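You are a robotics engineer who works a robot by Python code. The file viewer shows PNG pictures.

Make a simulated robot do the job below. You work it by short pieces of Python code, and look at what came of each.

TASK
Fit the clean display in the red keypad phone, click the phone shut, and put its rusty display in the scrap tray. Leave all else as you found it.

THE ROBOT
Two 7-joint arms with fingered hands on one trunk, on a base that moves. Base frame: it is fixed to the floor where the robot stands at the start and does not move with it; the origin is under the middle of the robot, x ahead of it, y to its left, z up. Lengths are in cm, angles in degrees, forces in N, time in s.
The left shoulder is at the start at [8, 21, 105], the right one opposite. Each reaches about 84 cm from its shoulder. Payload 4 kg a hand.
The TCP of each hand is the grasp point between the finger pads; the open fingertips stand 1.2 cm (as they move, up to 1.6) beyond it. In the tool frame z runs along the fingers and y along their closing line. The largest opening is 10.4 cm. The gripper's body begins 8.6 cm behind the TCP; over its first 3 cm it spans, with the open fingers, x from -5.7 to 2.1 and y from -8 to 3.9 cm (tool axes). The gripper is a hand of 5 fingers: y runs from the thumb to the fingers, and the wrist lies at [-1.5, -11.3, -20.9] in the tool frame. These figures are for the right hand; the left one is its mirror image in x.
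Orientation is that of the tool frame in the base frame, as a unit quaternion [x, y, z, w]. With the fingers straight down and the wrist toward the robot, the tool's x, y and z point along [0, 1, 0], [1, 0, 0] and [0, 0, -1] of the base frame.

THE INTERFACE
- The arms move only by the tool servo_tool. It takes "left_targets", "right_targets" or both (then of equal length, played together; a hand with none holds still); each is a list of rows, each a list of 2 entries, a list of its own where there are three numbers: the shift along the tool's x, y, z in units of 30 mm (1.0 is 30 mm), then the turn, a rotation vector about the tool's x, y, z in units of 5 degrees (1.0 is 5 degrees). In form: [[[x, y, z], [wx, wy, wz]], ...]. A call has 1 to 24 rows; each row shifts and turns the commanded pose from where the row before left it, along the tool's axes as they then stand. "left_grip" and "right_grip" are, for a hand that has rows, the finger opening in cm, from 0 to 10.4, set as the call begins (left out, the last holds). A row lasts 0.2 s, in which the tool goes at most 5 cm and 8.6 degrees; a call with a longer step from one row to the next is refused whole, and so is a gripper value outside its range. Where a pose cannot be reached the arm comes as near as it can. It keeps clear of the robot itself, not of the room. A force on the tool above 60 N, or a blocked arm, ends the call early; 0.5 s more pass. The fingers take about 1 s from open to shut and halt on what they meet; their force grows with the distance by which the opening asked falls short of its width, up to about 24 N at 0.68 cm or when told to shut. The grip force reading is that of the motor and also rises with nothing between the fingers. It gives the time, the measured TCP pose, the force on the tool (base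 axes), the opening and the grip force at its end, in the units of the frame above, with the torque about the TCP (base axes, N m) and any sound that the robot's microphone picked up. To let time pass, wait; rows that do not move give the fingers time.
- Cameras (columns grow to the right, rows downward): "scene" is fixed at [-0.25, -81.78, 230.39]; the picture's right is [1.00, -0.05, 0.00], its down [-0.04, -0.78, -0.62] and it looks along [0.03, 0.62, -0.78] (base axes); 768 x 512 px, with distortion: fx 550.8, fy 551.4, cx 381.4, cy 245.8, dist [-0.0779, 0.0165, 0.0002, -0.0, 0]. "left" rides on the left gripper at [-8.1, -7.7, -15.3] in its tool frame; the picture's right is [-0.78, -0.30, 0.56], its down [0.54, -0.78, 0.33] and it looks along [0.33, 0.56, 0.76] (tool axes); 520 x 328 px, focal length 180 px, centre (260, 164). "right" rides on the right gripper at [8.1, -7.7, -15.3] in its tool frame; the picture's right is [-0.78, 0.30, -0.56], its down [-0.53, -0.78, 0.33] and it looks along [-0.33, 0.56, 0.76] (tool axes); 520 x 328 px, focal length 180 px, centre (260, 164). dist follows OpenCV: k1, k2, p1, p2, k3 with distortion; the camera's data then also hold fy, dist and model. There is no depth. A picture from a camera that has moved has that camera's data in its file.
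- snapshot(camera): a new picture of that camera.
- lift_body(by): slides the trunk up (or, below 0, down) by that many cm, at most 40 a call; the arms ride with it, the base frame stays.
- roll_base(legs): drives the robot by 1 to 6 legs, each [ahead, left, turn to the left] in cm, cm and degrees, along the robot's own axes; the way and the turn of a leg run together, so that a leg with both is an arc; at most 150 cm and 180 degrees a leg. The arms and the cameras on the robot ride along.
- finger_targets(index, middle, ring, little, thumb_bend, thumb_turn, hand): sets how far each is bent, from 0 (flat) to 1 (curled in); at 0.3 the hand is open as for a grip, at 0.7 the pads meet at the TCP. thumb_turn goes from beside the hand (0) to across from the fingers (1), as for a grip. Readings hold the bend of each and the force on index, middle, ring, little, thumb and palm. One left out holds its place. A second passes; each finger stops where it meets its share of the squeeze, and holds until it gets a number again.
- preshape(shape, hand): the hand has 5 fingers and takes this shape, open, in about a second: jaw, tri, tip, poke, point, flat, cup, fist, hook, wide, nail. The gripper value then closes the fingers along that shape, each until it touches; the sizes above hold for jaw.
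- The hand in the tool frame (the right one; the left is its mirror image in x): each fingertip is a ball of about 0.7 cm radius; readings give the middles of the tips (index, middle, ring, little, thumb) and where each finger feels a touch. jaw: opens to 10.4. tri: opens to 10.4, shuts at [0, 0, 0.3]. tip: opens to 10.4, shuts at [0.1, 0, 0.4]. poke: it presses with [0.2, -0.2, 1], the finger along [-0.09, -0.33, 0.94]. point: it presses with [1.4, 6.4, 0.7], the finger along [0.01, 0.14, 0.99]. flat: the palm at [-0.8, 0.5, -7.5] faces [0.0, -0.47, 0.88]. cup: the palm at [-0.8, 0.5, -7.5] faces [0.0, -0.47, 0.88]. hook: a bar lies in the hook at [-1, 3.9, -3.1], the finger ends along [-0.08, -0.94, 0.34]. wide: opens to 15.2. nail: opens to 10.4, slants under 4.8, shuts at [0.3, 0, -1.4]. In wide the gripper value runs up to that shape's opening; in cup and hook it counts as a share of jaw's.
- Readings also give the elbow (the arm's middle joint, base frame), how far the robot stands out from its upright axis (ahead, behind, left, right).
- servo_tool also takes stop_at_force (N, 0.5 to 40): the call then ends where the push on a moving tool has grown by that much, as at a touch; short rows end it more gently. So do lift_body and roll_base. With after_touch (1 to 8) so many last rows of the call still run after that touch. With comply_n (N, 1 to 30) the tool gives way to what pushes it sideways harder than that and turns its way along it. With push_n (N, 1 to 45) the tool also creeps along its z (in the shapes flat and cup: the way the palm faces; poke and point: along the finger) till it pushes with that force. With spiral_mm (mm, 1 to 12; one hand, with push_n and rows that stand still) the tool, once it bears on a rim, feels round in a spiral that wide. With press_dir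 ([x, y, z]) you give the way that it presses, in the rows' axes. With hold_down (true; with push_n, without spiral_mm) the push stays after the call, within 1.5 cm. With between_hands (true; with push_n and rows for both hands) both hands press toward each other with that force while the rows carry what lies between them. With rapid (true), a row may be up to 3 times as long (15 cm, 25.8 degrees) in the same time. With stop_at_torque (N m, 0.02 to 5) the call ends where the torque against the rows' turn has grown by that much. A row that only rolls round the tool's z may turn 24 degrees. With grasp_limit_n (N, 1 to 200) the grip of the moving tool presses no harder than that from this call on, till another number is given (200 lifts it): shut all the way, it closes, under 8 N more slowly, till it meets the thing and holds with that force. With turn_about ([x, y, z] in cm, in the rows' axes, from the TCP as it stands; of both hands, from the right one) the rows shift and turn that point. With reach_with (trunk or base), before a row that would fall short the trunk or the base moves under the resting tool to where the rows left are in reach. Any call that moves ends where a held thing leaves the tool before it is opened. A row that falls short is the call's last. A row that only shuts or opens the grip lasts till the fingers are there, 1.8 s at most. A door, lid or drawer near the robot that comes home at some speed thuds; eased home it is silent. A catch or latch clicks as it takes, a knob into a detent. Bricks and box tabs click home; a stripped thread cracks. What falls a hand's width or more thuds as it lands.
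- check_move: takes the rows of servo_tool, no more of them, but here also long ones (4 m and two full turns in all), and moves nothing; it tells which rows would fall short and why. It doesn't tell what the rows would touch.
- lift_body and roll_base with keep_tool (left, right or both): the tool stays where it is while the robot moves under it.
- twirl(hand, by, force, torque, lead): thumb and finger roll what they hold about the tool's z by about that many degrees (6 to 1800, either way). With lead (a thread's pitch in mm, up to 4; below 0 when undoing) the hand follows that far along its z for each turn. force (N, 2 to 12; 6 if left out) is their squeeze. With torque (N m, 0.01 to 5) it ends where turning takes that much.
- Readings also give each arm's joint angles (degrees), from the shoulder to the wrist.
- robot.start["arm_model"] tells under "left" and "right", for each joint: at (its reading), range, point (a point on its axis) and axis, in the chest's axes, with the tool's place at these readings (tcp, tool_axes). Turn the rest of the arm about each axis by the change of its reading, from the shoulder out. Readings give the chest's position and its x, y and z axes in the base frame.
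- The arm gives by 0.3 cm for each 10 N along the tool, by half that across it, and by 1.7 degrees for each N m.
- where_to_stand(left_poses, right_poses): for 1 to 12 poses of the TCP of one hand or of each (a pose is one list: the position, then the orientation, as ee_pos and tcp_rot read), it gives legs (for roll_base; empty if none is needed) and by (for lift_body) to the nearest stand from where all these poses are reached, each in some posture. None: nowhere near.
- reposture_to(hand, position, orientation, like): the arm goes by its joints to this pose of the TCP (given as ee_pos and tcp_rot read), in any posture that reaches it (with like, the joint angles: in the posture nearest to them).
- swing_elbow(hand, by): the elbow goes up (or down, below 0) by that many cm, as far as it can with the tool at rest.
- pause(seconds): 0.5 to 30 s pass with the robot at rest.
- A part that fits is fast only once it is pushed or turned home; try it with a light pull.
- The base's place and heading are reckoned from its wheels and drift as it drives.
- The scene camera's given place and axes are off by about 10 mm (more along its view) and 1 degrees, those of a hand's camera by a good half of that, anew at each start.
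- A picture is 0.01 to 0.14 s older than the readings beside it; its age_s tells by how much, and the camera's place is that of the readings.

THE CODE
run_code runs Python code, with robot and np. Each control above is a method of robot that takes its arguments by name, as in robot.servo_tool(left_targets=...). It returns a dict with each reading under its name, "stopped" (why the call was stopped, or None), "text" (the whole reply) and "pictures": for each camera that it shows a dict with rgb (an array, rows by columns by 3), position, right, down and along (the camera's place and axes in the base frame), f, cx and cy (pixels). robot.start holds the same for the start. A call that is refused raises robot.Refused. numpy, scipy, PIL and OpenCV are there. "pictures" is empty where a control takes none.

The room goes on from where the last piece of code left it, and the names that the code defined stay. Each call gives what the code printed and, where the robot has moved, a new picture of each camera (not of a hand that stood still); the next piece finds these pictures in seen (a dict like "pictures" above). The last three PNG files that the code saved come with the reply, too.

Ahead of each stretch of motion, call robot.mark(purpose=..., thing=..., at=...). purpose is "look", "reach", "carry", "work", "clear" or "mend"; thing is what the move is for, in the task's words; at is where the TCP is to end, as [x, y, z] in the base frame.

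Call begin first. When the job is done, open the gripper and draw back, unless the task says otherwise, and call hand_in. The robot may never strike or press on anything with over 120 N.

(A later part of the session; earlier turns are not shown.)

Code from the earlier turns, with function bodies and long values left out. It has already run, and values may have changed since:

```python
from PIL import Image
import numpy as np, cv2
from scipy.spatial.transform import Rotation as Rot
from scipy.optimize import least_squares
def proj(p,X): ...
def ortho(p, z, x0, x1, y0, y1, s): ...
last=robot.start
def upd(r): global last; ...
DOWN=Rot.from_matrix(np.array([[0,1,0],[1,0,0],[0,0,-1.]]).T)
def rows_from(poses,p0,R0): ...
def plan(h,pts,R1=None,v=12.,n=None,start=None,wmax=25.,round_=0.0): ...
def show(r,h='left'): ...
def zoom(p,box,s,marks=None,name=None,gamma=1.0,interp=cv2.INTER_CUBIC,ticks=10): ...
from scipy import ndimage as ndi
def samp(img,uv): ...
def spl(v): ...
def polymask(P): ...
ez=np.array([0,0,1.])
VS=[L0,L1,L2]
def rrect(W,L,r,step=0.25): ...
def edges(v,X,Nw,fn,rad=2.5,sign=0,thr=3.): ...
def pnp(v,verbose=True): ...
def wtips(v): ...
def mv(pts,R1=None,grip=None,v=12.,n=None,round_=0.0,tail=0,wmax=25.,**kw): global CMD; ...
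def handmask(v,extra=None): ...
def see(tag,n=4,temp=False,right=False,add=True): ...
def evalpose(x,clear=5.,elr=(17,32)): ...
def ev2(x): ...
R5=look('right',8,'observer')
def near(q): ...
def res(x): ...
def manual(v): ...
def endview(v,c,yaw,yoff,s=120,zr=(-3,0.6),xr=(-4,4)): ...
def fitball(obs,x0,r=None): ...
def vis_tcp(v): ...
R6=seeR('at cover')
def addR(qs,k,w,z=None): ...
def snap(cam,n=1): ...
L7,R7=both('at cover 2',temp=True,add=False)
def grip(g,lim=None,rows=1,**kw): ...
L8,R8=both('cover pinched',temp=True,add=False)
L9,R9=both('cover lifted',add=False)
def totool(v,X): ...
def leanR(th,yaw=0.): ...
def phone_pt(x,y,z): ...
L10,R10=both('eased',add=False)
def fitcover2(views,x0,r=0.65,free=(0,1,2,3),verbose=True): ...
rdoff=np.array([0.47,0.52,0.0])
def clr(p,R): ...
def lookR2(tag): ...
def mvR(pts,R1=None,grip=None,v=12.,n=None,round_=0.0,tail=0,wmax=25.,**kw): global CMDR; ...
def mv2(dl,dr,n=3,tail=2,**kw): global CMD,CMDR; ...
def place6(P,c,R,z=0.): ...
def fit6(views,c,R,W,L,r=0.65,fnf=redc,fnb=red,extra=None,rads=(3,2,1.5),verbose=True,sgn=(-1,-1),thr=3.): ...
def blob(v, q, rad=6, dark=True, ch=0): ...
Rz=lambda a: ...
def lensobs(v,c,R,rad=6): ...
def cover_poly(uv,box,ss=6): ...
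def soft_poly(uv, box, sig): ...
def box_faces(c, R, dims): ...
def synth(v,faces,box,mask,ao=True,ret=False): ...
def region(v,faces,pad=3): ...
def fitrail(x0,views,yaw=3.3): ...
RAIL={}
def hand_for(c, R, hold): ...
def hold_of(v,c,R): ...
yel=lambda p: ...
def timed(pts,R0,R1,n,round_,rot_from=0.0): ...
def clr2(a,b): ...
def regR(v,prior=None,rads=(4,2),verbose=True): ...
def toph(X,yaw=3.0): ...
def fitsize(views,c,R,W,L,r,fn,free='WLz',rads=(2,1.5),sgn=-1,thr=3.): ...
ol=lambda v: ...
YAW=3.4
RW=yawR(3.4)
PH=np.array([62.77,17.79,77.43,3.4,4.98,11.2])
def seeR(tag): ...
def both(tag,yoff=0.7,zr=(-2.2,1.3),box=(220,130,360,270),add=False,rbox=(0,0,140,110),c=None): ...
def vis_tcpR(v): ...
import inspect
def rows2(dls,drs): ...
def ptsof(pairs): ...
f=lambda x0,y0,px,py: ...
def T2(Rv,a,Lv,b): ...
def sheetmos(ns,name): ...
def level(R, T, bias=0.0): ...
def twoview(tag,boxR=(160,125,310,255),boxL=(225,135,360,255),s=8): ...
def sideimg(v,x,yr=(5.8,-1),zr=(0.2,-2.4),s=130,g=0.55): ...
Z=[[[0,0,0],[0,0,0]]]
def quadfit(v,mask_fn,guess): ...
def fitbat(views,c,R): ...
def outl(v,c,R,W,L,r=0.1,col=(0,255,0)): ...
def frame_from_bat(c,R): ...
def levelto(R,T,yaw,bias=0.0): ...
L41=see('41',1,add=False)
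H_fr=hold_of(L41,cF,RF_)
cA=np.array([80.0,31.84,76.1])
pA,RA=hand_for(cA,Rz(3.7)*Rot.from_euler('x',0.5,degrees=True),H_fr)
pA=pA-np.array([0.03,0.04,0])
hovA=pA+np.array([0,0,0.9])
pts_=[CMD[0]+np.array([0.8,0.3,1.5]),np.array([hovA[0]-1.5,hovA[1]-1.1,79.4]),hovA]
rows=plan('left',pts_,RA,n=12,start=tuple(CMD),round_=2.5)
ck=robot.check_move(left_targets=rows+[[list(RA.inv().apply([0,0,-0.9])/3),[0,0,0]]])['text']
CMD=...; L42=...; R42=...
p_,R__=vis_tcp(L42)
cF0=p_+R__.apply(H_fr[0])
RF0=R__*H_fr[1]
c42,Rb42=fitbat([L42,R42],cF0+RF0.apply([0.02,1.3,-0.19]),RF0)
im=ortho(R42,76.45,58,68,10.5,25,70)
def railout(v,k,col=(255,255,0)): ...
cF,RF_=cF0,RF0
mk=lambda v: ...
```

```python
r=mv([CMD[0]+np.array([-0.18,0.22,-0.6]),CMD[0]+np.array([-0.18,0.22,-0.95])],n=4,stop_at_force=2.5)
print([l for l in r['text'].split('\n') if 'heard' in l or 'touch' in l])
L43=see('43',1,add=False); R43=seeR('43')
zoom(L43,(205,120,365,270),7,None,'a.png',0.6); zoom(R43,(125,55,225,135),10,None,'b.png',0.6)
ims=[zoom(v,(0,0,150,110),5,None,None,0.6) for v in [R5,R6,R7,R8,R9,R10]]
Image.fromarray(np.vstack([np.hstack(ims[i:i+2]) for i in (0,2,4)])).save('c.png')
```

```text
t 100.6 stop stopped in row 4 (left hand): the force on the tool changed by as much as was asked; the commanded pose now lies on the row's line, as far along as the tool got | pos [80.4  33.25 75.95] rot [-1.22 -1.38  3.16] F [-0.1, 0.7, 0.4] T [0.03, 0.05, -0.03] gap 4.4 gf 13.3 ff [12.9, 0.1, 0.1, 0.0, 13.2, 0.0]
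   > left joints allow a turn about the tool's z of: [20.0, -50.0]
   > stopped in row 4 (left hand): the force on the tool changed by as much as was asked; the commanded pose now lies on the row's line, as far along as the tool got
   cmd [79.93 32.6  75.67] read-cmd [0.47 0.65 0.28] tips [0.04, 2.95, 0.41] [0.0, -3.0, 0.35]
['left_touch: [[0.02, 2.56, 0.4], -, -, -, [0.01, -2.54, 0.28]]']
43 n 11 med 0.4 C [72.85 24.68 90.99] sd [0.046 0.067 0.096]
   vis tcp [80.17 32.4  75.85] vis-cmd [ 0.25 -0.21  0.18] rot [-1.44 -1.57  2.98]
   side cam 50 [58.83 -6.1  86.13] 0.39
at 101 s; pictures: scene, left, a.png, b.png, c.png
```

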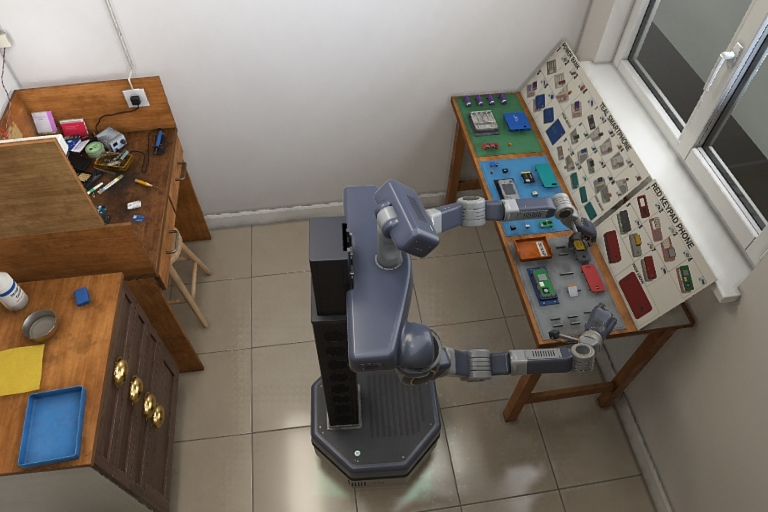

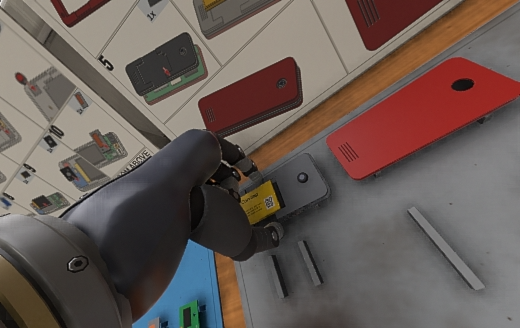

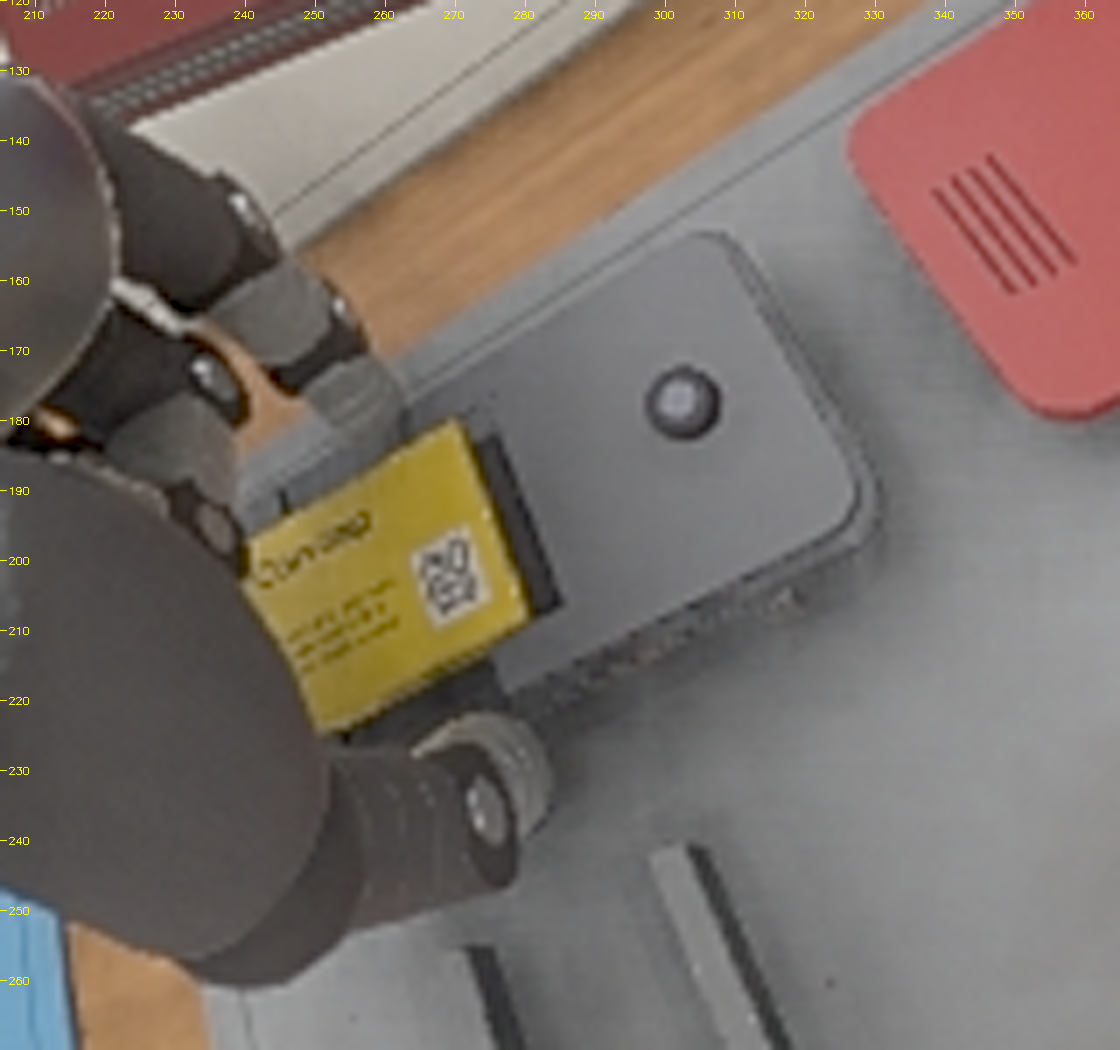

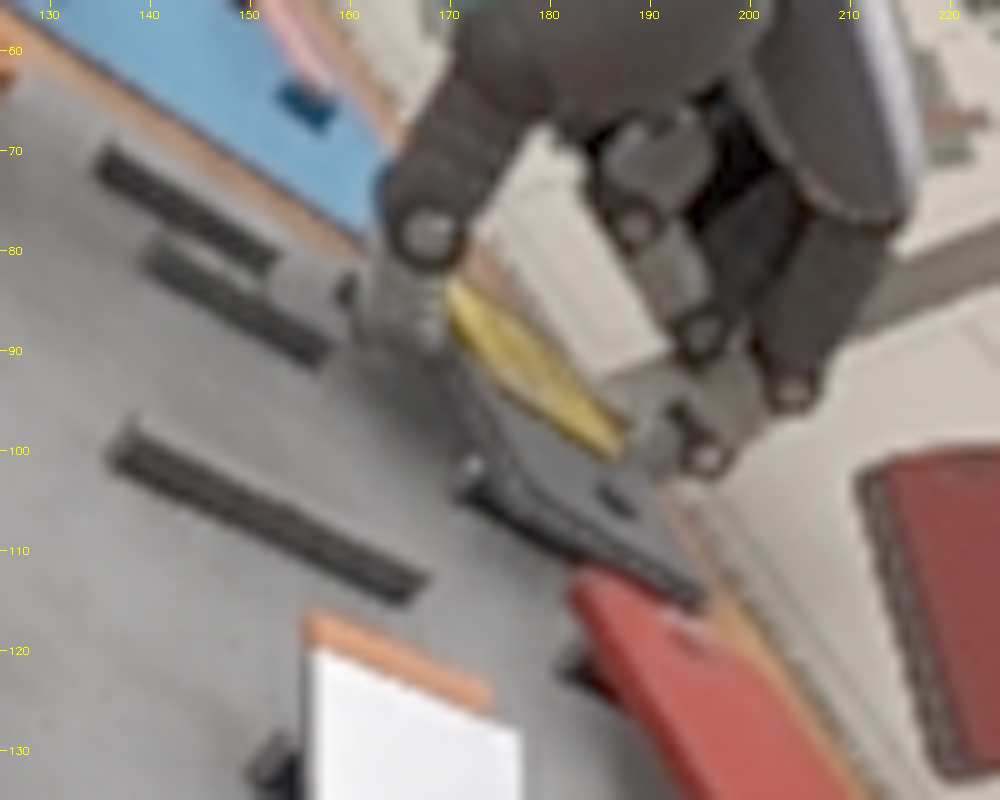

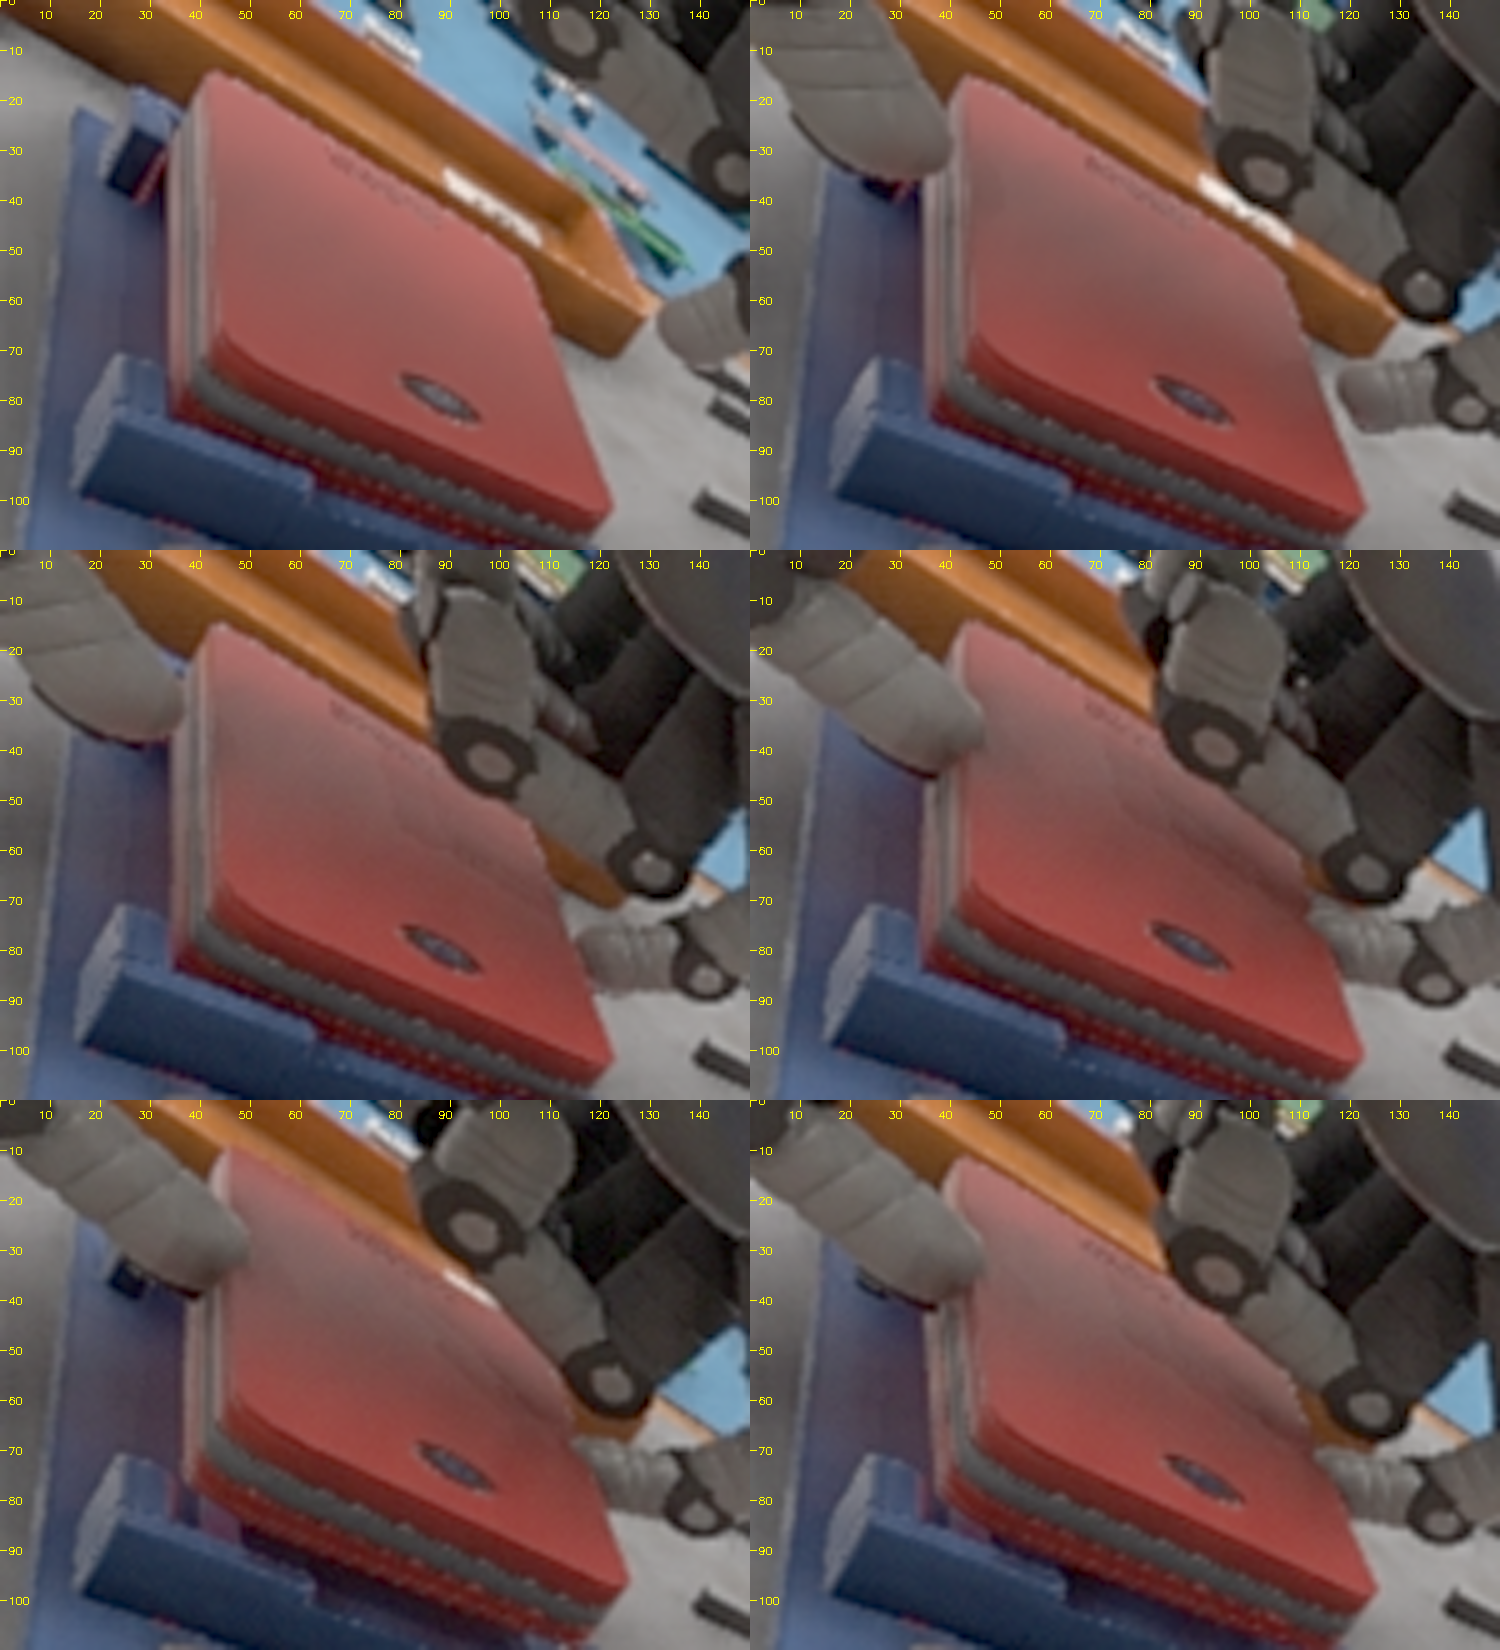

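```python
print(L8.keys())
for k in ['L6','L7','L8','L9','L10']:
    v=globals()[k]; print(k,np.round(v['tips'],2).tolist() if 'tips' in v else None, toph(wtips(v)[[0,4]],YAW).tolist())
ims=[]
for Lv,Rv in [(L7,R7),(L8,R8),(L9,R9)]:
    w=toph(wtips(Lv)[[0,4]],YAW); s=150; im=endview(Rv,PH[:3],YAW,float(w[1][1]),s,(-1.5,2.0),(-5.2,5.2))
    for b in w: cv2.circle(im,(int((b[0]+5.2)*s),int((2.0-b[2])*s)),int(0.7*s),(0,255,0),1)
    ims.append(im)
Image.fromarray(np.vstack(ims)).save('a.png')
```

```text
dict_keys(['position', 'right', 'down', 'along', 'f', 'cx', 'cy', 'age_s', 'rgb', 'tcp', 'R', 'tips', 'tag', 'h', 'gap', 'C', 'Rc', 'nom', 'occ', 'spl', 'cmd'])
L6 [[0.04, 3.69, -0.48], [0.95, -0.44, -4.65], [2.47, -0.76, -5.74], [3.68, -0.86, -6.15], [0.06, -3.8, -0.59]] [[3.81, -0.15, 0.27], [-3.68, -0.13, 0.36]]
L7 [[0.04, 3.53, -0.98], [0.95, -0.44, -4.65], [2.47, -0.73, -5.44], [3.68, -0.86, -6.15], [-0.01, -3.52, -0.94]] [[3.61, -0.05, -0.04], [-3.44, -0.09, -0.09]]
L8 [[-0.05, 2.98, -1.36], [0.92, -0.46, -5.22], [2.41, -0.67, -5.99], [3.59, -0.82, -6.63], [-0.11, -2.95, -1.43]] [[3.04, -0.09, -0.17], [-2.89, -0.15, -0.11]]
L9 [[-0.26, 3.0, -1.47], [0.89, -0.27, -5.82], [2.53, -0.43, -6.56], [3.73, -0.46, -7.15], [-0.11, -2.95, -1.43]] [[3.02, -0.31, 0.55], [-2.93, -0.15, 0.5]]
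L10 [[-0.11, 3.12, -1.4], [0.87, -0.31, -5.4], [2.48, -0.62, -6.08], [3.72, -0.68, -6.69], [-0.23, -2.95, -1.34]] [[3.12, -0.13, 0.17], [-2.95, -0.24, 0.1]]
at 101 s; pictures: a.png
```

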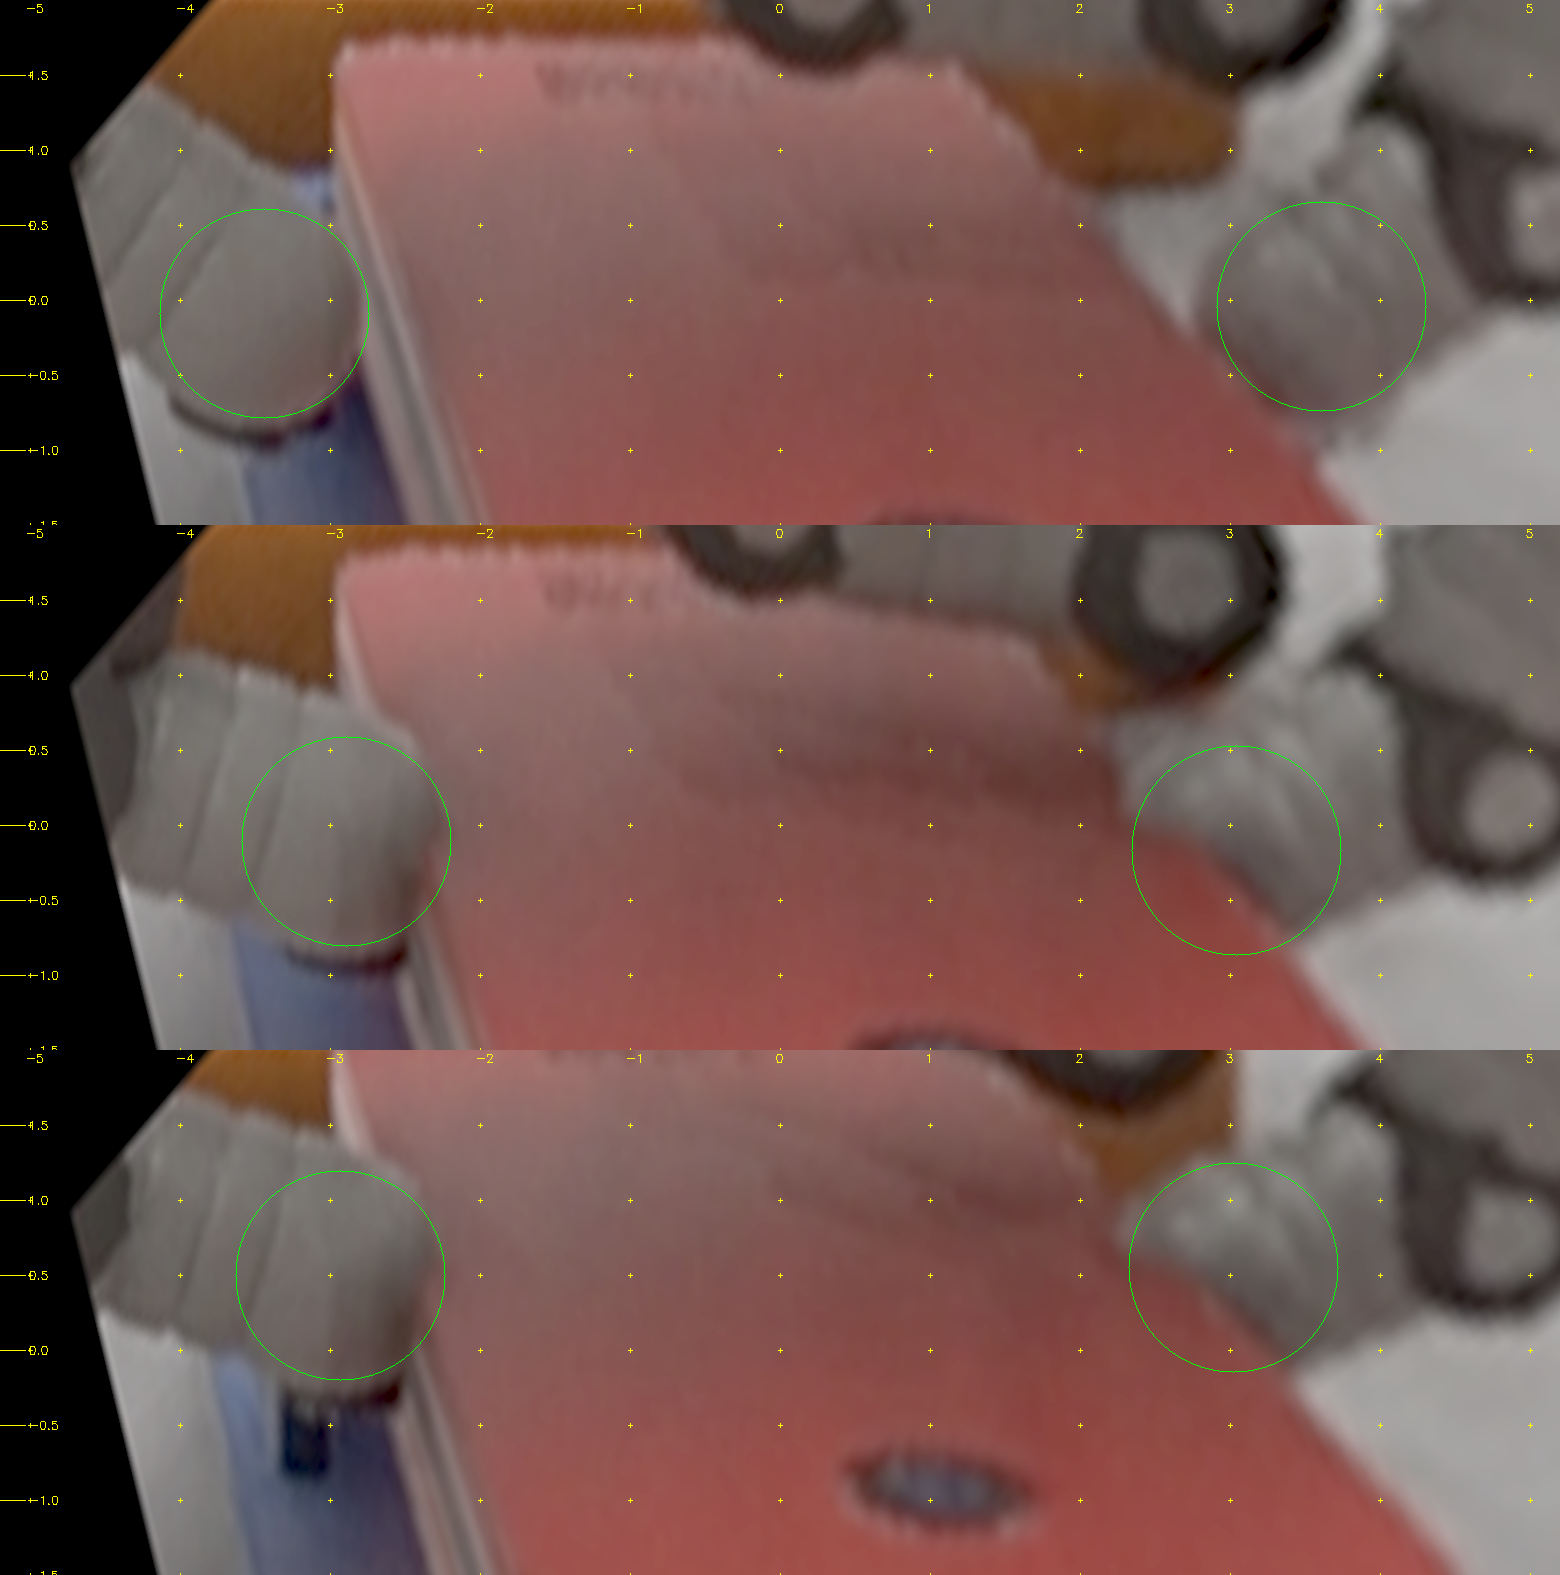

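```python
CMD[0]=np.array([79.93,32.6,75.87])
hov=phone_pt(0,1.0,2.6)
robot.mark(purpose='reach', thing='green board of the red phone', at=list(map(float,np.round(hov+rdoff,1))))
PL_=timed([CMD[0],CMD[0]+np.array([-0.1,0,3.4]),hov+np.array([2,1.5,0.8]),hov],CMD[1],RW,13,2.0,0.15)
rows=Z+rows_from(PL_,*CMD)
r=upd(robot.servo_tool(left_targets=rows,left_grip=5.8)); CMD=[hov.copy(),RW]; show(r)
print([l for l in r['text'].split('\n') if 'heard' in l or 'touch' in l])
L44=see('44',1,add=False); R44=seeR('44')
zoom(L44,(215,125,365,270),8,None,'a.png',0.6); zoom(R44,(125,55,225,135),10,None,'b.png',0.6);
```

```text
t 104.7 stop None | pos [63.21 19.31 80.01] rot [0.08 0.08 3.49] F [0.0, 0.7, -0.1] T [-0.02, 0.02, 0.01] gap 5.89 gf 0.1 ff [0.0, 0.0, 0.0, 0.0, 0.1, 0.0]
   > left joints allow a turn about the tool's z of: [140.0, -130.0]
[]
44 n 83 med 0.34 C [55.87 10.59 95.18] sd [0.004 0.005 0.007]
   vis tcp [62.67 18.78 80.04] vis-cmd [-0.04 -0.01  0.01] rot [0.11 0.05 3.56]
   side cam 50 [58.84 -6.13 86.12] 0.4
at 105 s; pictures: scene, left, a.png, b.png
```

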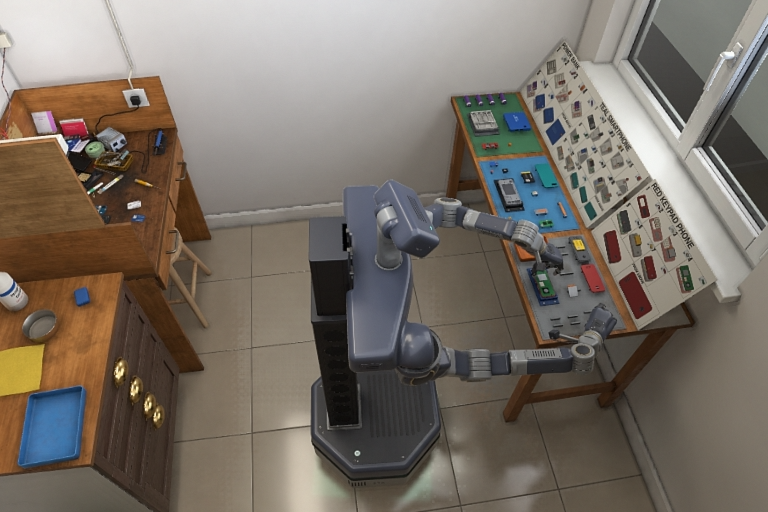

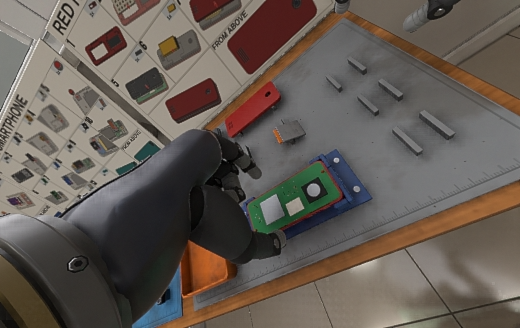

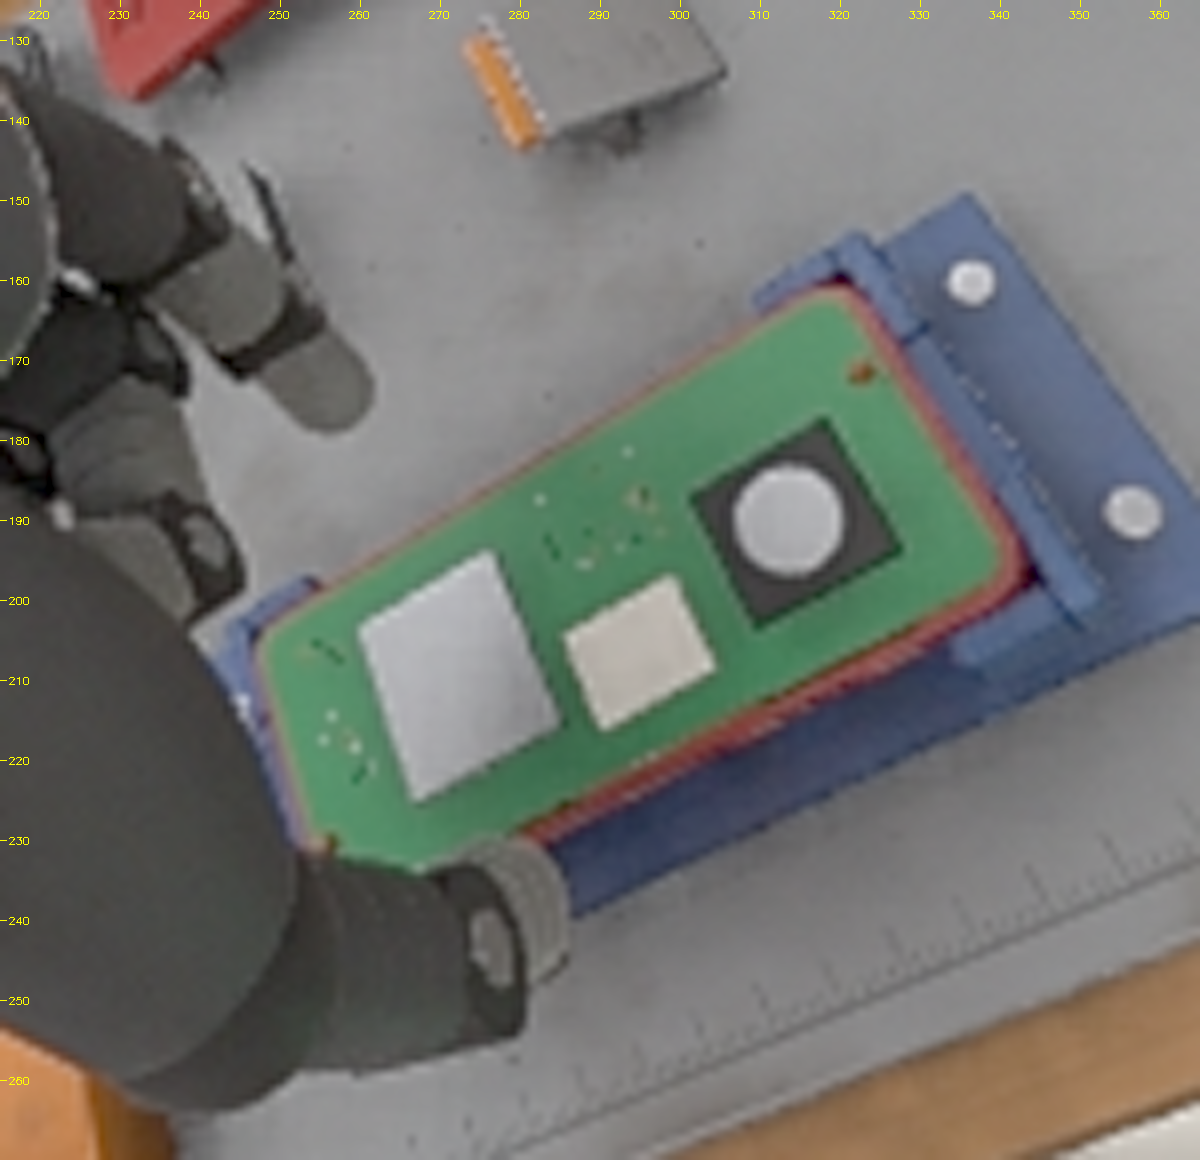

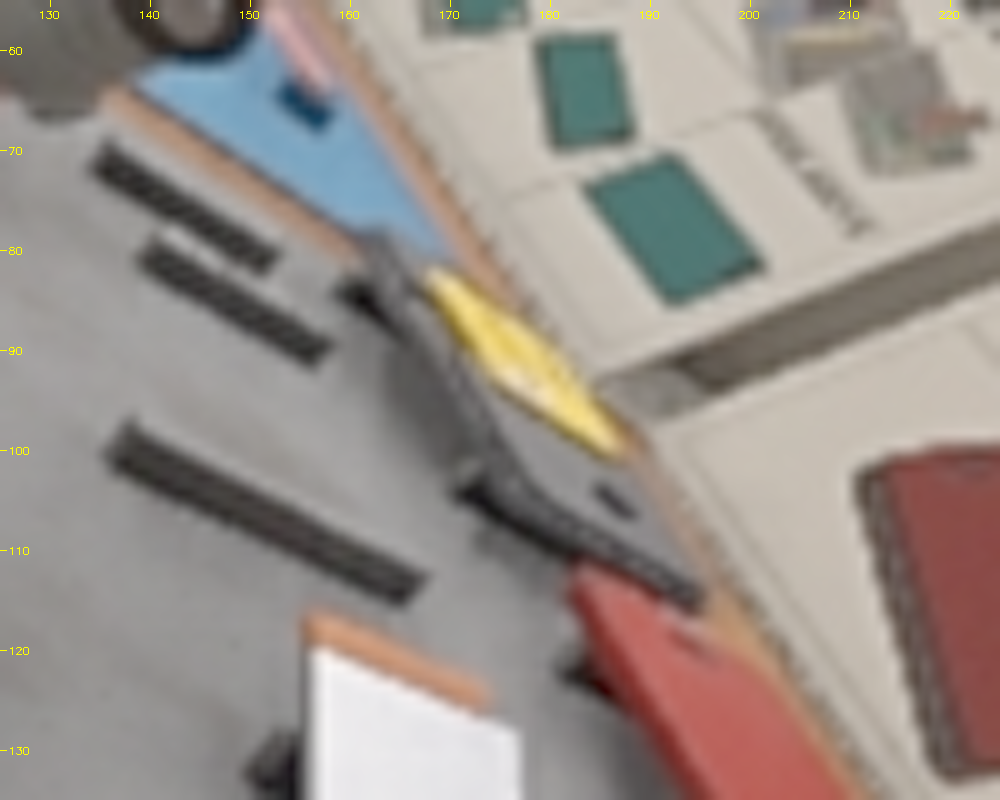

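```python
VS.append(L44)
grn=lambda p:p[...,1]-0.5*(p[...,0]+p[...,2])
gr=lambda p:p[...,1]-p[...,0]
c0=phone_pt(-0.1,0.05,-0.88)
xB=fitsize([L44,R42],c0,Rz(3.4),4.6,10.8,0.5,grn,rads=(4,2,1.5)); print(toph(xB[:3],YAW))
xB=fitsize([L44,R42],c0,Rz(3.4),4.6,10.8,0.5,gr,rads=(4,2,1.5)); print(toph(xB[:3],YAW))
print('can');xc=fitsize([L44,R42],phone_pt(0,2.5,-0.7),Rz(3.4),2.8,2.5,0.05,lambda p:p[...,2],rads=(5,3,2,1.5)); print(toph(xc[:3],YAW))
print('white');xw=fitsize([L44,R42],phone_pt(-0.9,-0.4,-0.7),Rz(3.4),1.5,1.8,0.05,lambda p:p[...,0],rads=(5,3,2,1.5)); print(toph(xw[:3],YAW))
print('disc');xd=fitsize([L44,R42],phone_pt(-0.15,-3.2,-0.7),Rz(3.4),1.5,1.5,0.74,lambda p:p[...,0],rads=(4,3,2,1.5)); print(toph(xd[:3],YAW))
print('spk');xs_=fitsize([L44,R42],phone_pt(-0.15,-3.3,-0.7),Rz(3.4),2.1,2.1,0.05,lambda p:p[...,1],rads=(3,2,1.5),sgn=1); print(toph(xs_[:3],YAW))
mk=lambda v: sum([outl(v,x[:3],Rot.from_euler('z',x[3]),x[4],x[5],rr_,col) for x,rr_,col in [(xB,0.5,(255,255,0)),(xc,0.05,(255,0,255)),(xw,0.05,(255,0,255)),(xd,min(xd[4:])/2-0.01,(255,0,255)),(xs_,0.05,(255,0,255))]],[])
zoom(L44,(235,145,360,245),9,mk(L44),'a.png',0.6); zoom(R42,(10,10,130,125),9,mk(R42),'b.png',0.6)
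Image.fromarray(endview(R42,PH[:3],YAW,-5.5,200,(-1.9,0.0),(-3.2,3.2))).save('c.png')
```

```text
size fit [62.77 17.93 76.44] yaw 3.27 [ 4.56 11.13] med 0.1
[ 0.01  0.14 -0.99]
   size fit [62.77 17.97 76.43] yaw 3.29 [ 4.55 11.17] med 0.1
[ 0.01  0.18 -1.  ]
can
   size fit [59.76  0.41 83.83] yaw 3.64 [0.69 1.02] med 0.09
[ -4.03 -17.17   6.4 ]
white
   size fit [61.81 17.07 76.66] yaw 3.81 [1.44 1.83] med 0.1
[-1.   -0.66 -0.77]
disc
   size fit [62.54 14.42 76.72] yaw 25.69 [1.44 1.41] med 0.04
[-0.43 -3.35 -0.71]
spk
   size fit [62.64 14.44 76.56] yaw 3.4 [1.96 2.21] med 0.17
[-0.33 -3.34 -0.87]
at 105 s; pictures: a.png, b.png, c.png
```

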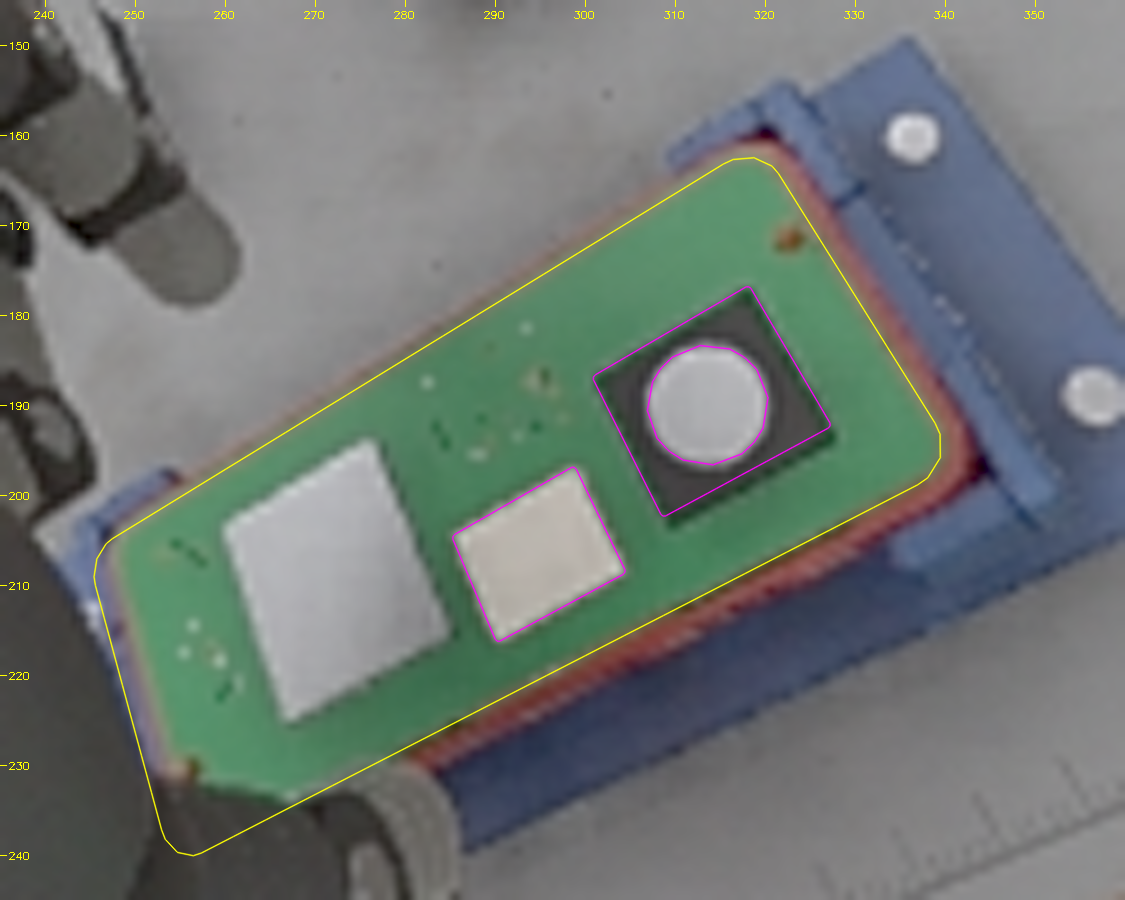

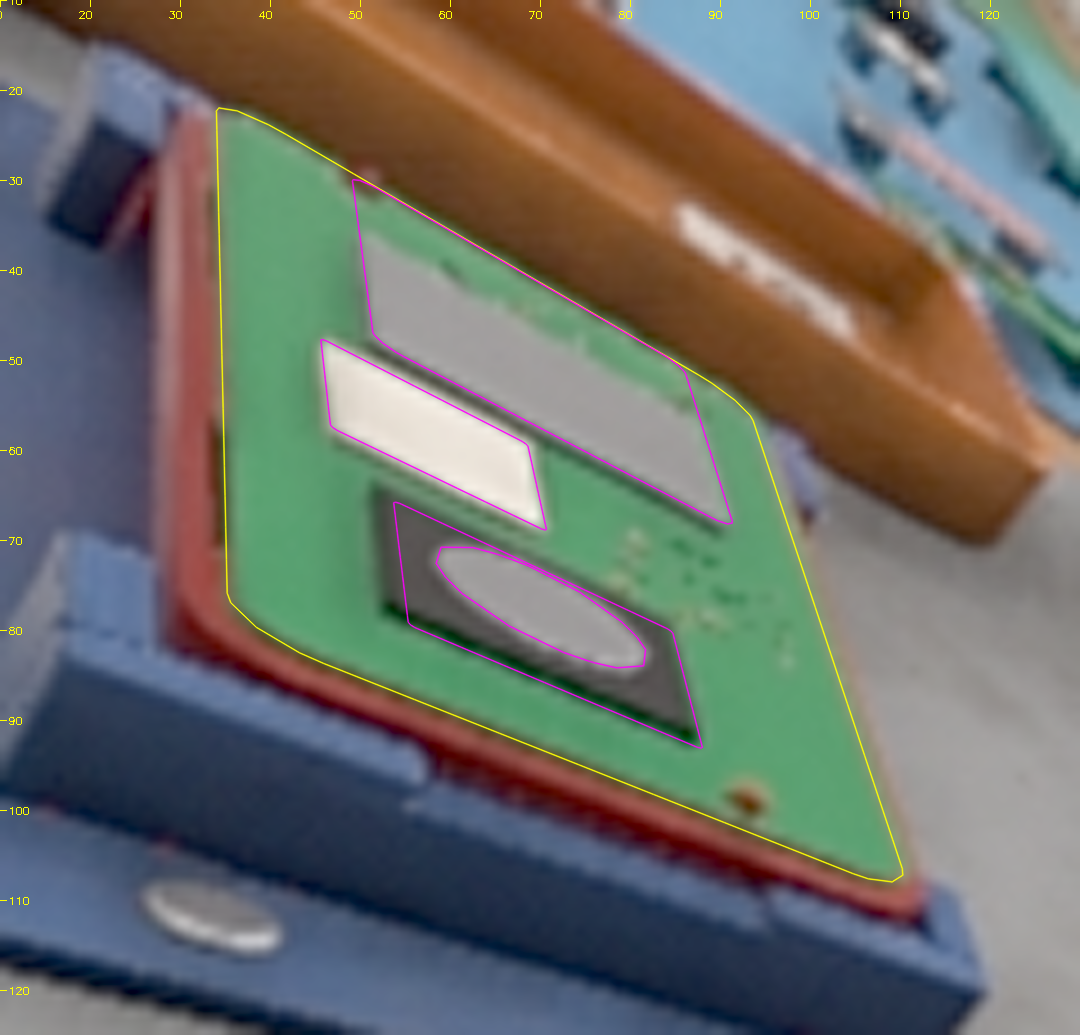

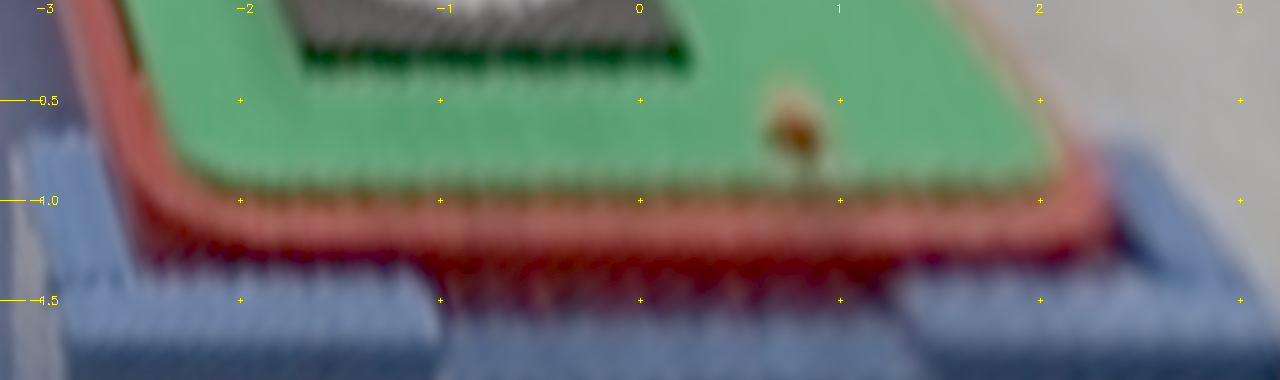

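```python
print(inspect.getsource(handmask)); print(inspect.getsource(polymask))
L44['occ']=polymask([(0,328),(0,230),(60,205),(180,135),(225,128),(250,155),(265,172),(246,184),(246,200),(240,206),(252,229),(268,232),(282,227),(290,240),(285,252),(245,268),(190,250),(150,328)])
def fitbox(views,x,t,fn,r,rads=(2,1.5),freet=True,sgn=-1,thr=3.):
    x=np.r_[x,t]
    for rad in rads:
        P,N=rrect(x[4],x[5],r);Rq=Rot.from_euler('z',x[3]);E=[]
        for v in views:
            X=place6(P,x[:3],Rq);Nw=place6(N,np.zeros(3),Rq);fa=(((v['position']-X)*Nw).sum(1)>0)
            E.append((v,fa)+edges(v,X-np.outer(fa*x[6],ez),Nw,fn,rad,sgn,thr))
        def res(x):
            X=place6(rrect(x[4],x[5],r)[0],x[:3],Rot.from_euler('z',x[3])); return np.concatenate([((proj(v,X-np.outer(fa*x[6],ez))-e)*n).sum(1)[ok] for v,fa,e,n,ok in E]+[[(x[6]-t)*(1 if freet else 100)]])
        s=least_squares(res,x,loss='cauchy',f_scale=0.25);x=s.x
    sd=np.sqrt(np.diag(np.linalg.inv(s.jac.T@s.jac)))*0.2
    print('   box',toph(x[:3],YAW),'yaw',np.degrees(x[3]).round(2),x[4:].round(2),'med',np.median(np.abs(s.fun)).round(2),'sd',sd.round(2)); return x
x0=np.r_[phone_pt(-0.02,0,-0.9),np.radians(3.3),4.56,10.8]
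xB=fitbox([L44,R42],x0,0.12,grn,0.5,(3,2,1.5)); xB2=fitbox([L44,R42],x0,0.12,gr,0.5,(3,2,1.5))
# plane height from the small dots
def ncc_z(va,vb,box,zs):
    out=[]
    for z in zs:
        xs=np.arange(box[0],box[1],0.04);ys=np.arange(box[2],box[3],0.04);X,Y=np.meshgrid(xs,ys)
        W_=np.array([phone_pt(a,b,z) for a,b in zip(X.ravel(),Y.ravel())])
        I=[ndi.gaussian_filter(samp(spl(v),proj(v,W_))[:,0].reshape(X.shape),sg) for v,sg in((va,(3,0.5)),(vb,(0.5,0.5)))]
        I=[i-ndi.gaussian_filter(i,10) for i in I]; out.append(np.corrcoef(I[0].ravel(),I[1].ravel())[0,1])
    return np.round(out,2)
zs=np.arange(-1.2,-0.65,0.04); print(zs.round(2)); print(ncc_z(L44,R42,(0.4,1.9,-1.9,0.6),zs))
print('can');xc=fitbox([L44,R42],np.r_[phone_pt(0,2.3,-0.72),np.radians(3.4),2.8,2.3],0,lambda p:p[...,2],0.05,(2,1.5),False)
# cross profile of the ends seen from the side camera
for v,nm in[(R42,'R'),(L44,'L')]:
    ys=np.arange(-5.0,-6.6,-0.05); pr=np.mean([samp(spl(v),proj(v,np.array([phone_pt(x,y,-1.0) for y in ys]))) for x in np.arange(-0.8,0.5,0.1)],0)
    print(nm,' '.join('%.2f:%d/%d'%(y,p[0],p[1]) for y,p in zip(ys,pr)))
for v,nm in[(R42,'R'),(L44,'L')]:
  for sg in(-1,1):
    xs=sg*np.arange(2.0,2.9,0.04); pr=np.mean([samp(spl(v),proj(v,np.array([phone_pt(x,y,-1.0) for x in xs]))) for y in np.arange(-1.5,1.0,0.1)],0)
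    print(nm,' '.join('%.2f:%d/%d'%(y,p[0],p[1]) for y,p in zip(xs,pr)))
```

```text
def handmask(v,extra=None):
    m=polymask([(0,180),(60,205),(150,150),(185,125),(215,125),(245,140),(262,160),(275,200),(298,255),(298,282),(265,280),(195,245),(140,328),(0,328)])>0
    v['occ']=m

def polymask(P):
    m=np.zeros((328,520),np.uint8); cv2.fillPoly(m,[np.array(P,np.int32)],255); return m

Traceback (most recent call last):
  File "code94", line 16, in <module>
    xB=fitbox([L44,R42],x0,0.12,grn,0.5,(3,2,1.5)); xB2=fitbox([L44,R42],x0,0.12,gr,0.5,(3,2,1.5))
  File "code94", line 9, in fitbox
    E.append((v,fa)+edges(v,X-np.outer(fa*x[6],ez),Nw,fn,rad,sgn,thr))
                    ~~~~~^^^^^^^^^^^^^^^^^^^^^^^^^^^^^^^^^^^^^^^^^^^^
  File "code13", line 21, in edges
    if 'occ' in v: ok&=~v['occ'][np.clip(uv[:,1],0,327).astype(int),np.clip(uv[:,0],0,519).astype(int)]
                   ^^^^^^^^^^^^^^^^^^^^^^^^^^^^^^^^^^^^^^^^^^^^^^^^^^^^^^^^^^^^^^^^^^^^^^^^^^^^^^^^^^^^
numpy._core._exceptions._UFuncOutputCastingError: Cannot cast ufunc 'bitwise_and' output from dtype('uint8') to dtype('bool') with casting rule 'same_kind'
at 105 s; pictures: none, as the robot has not moved
```

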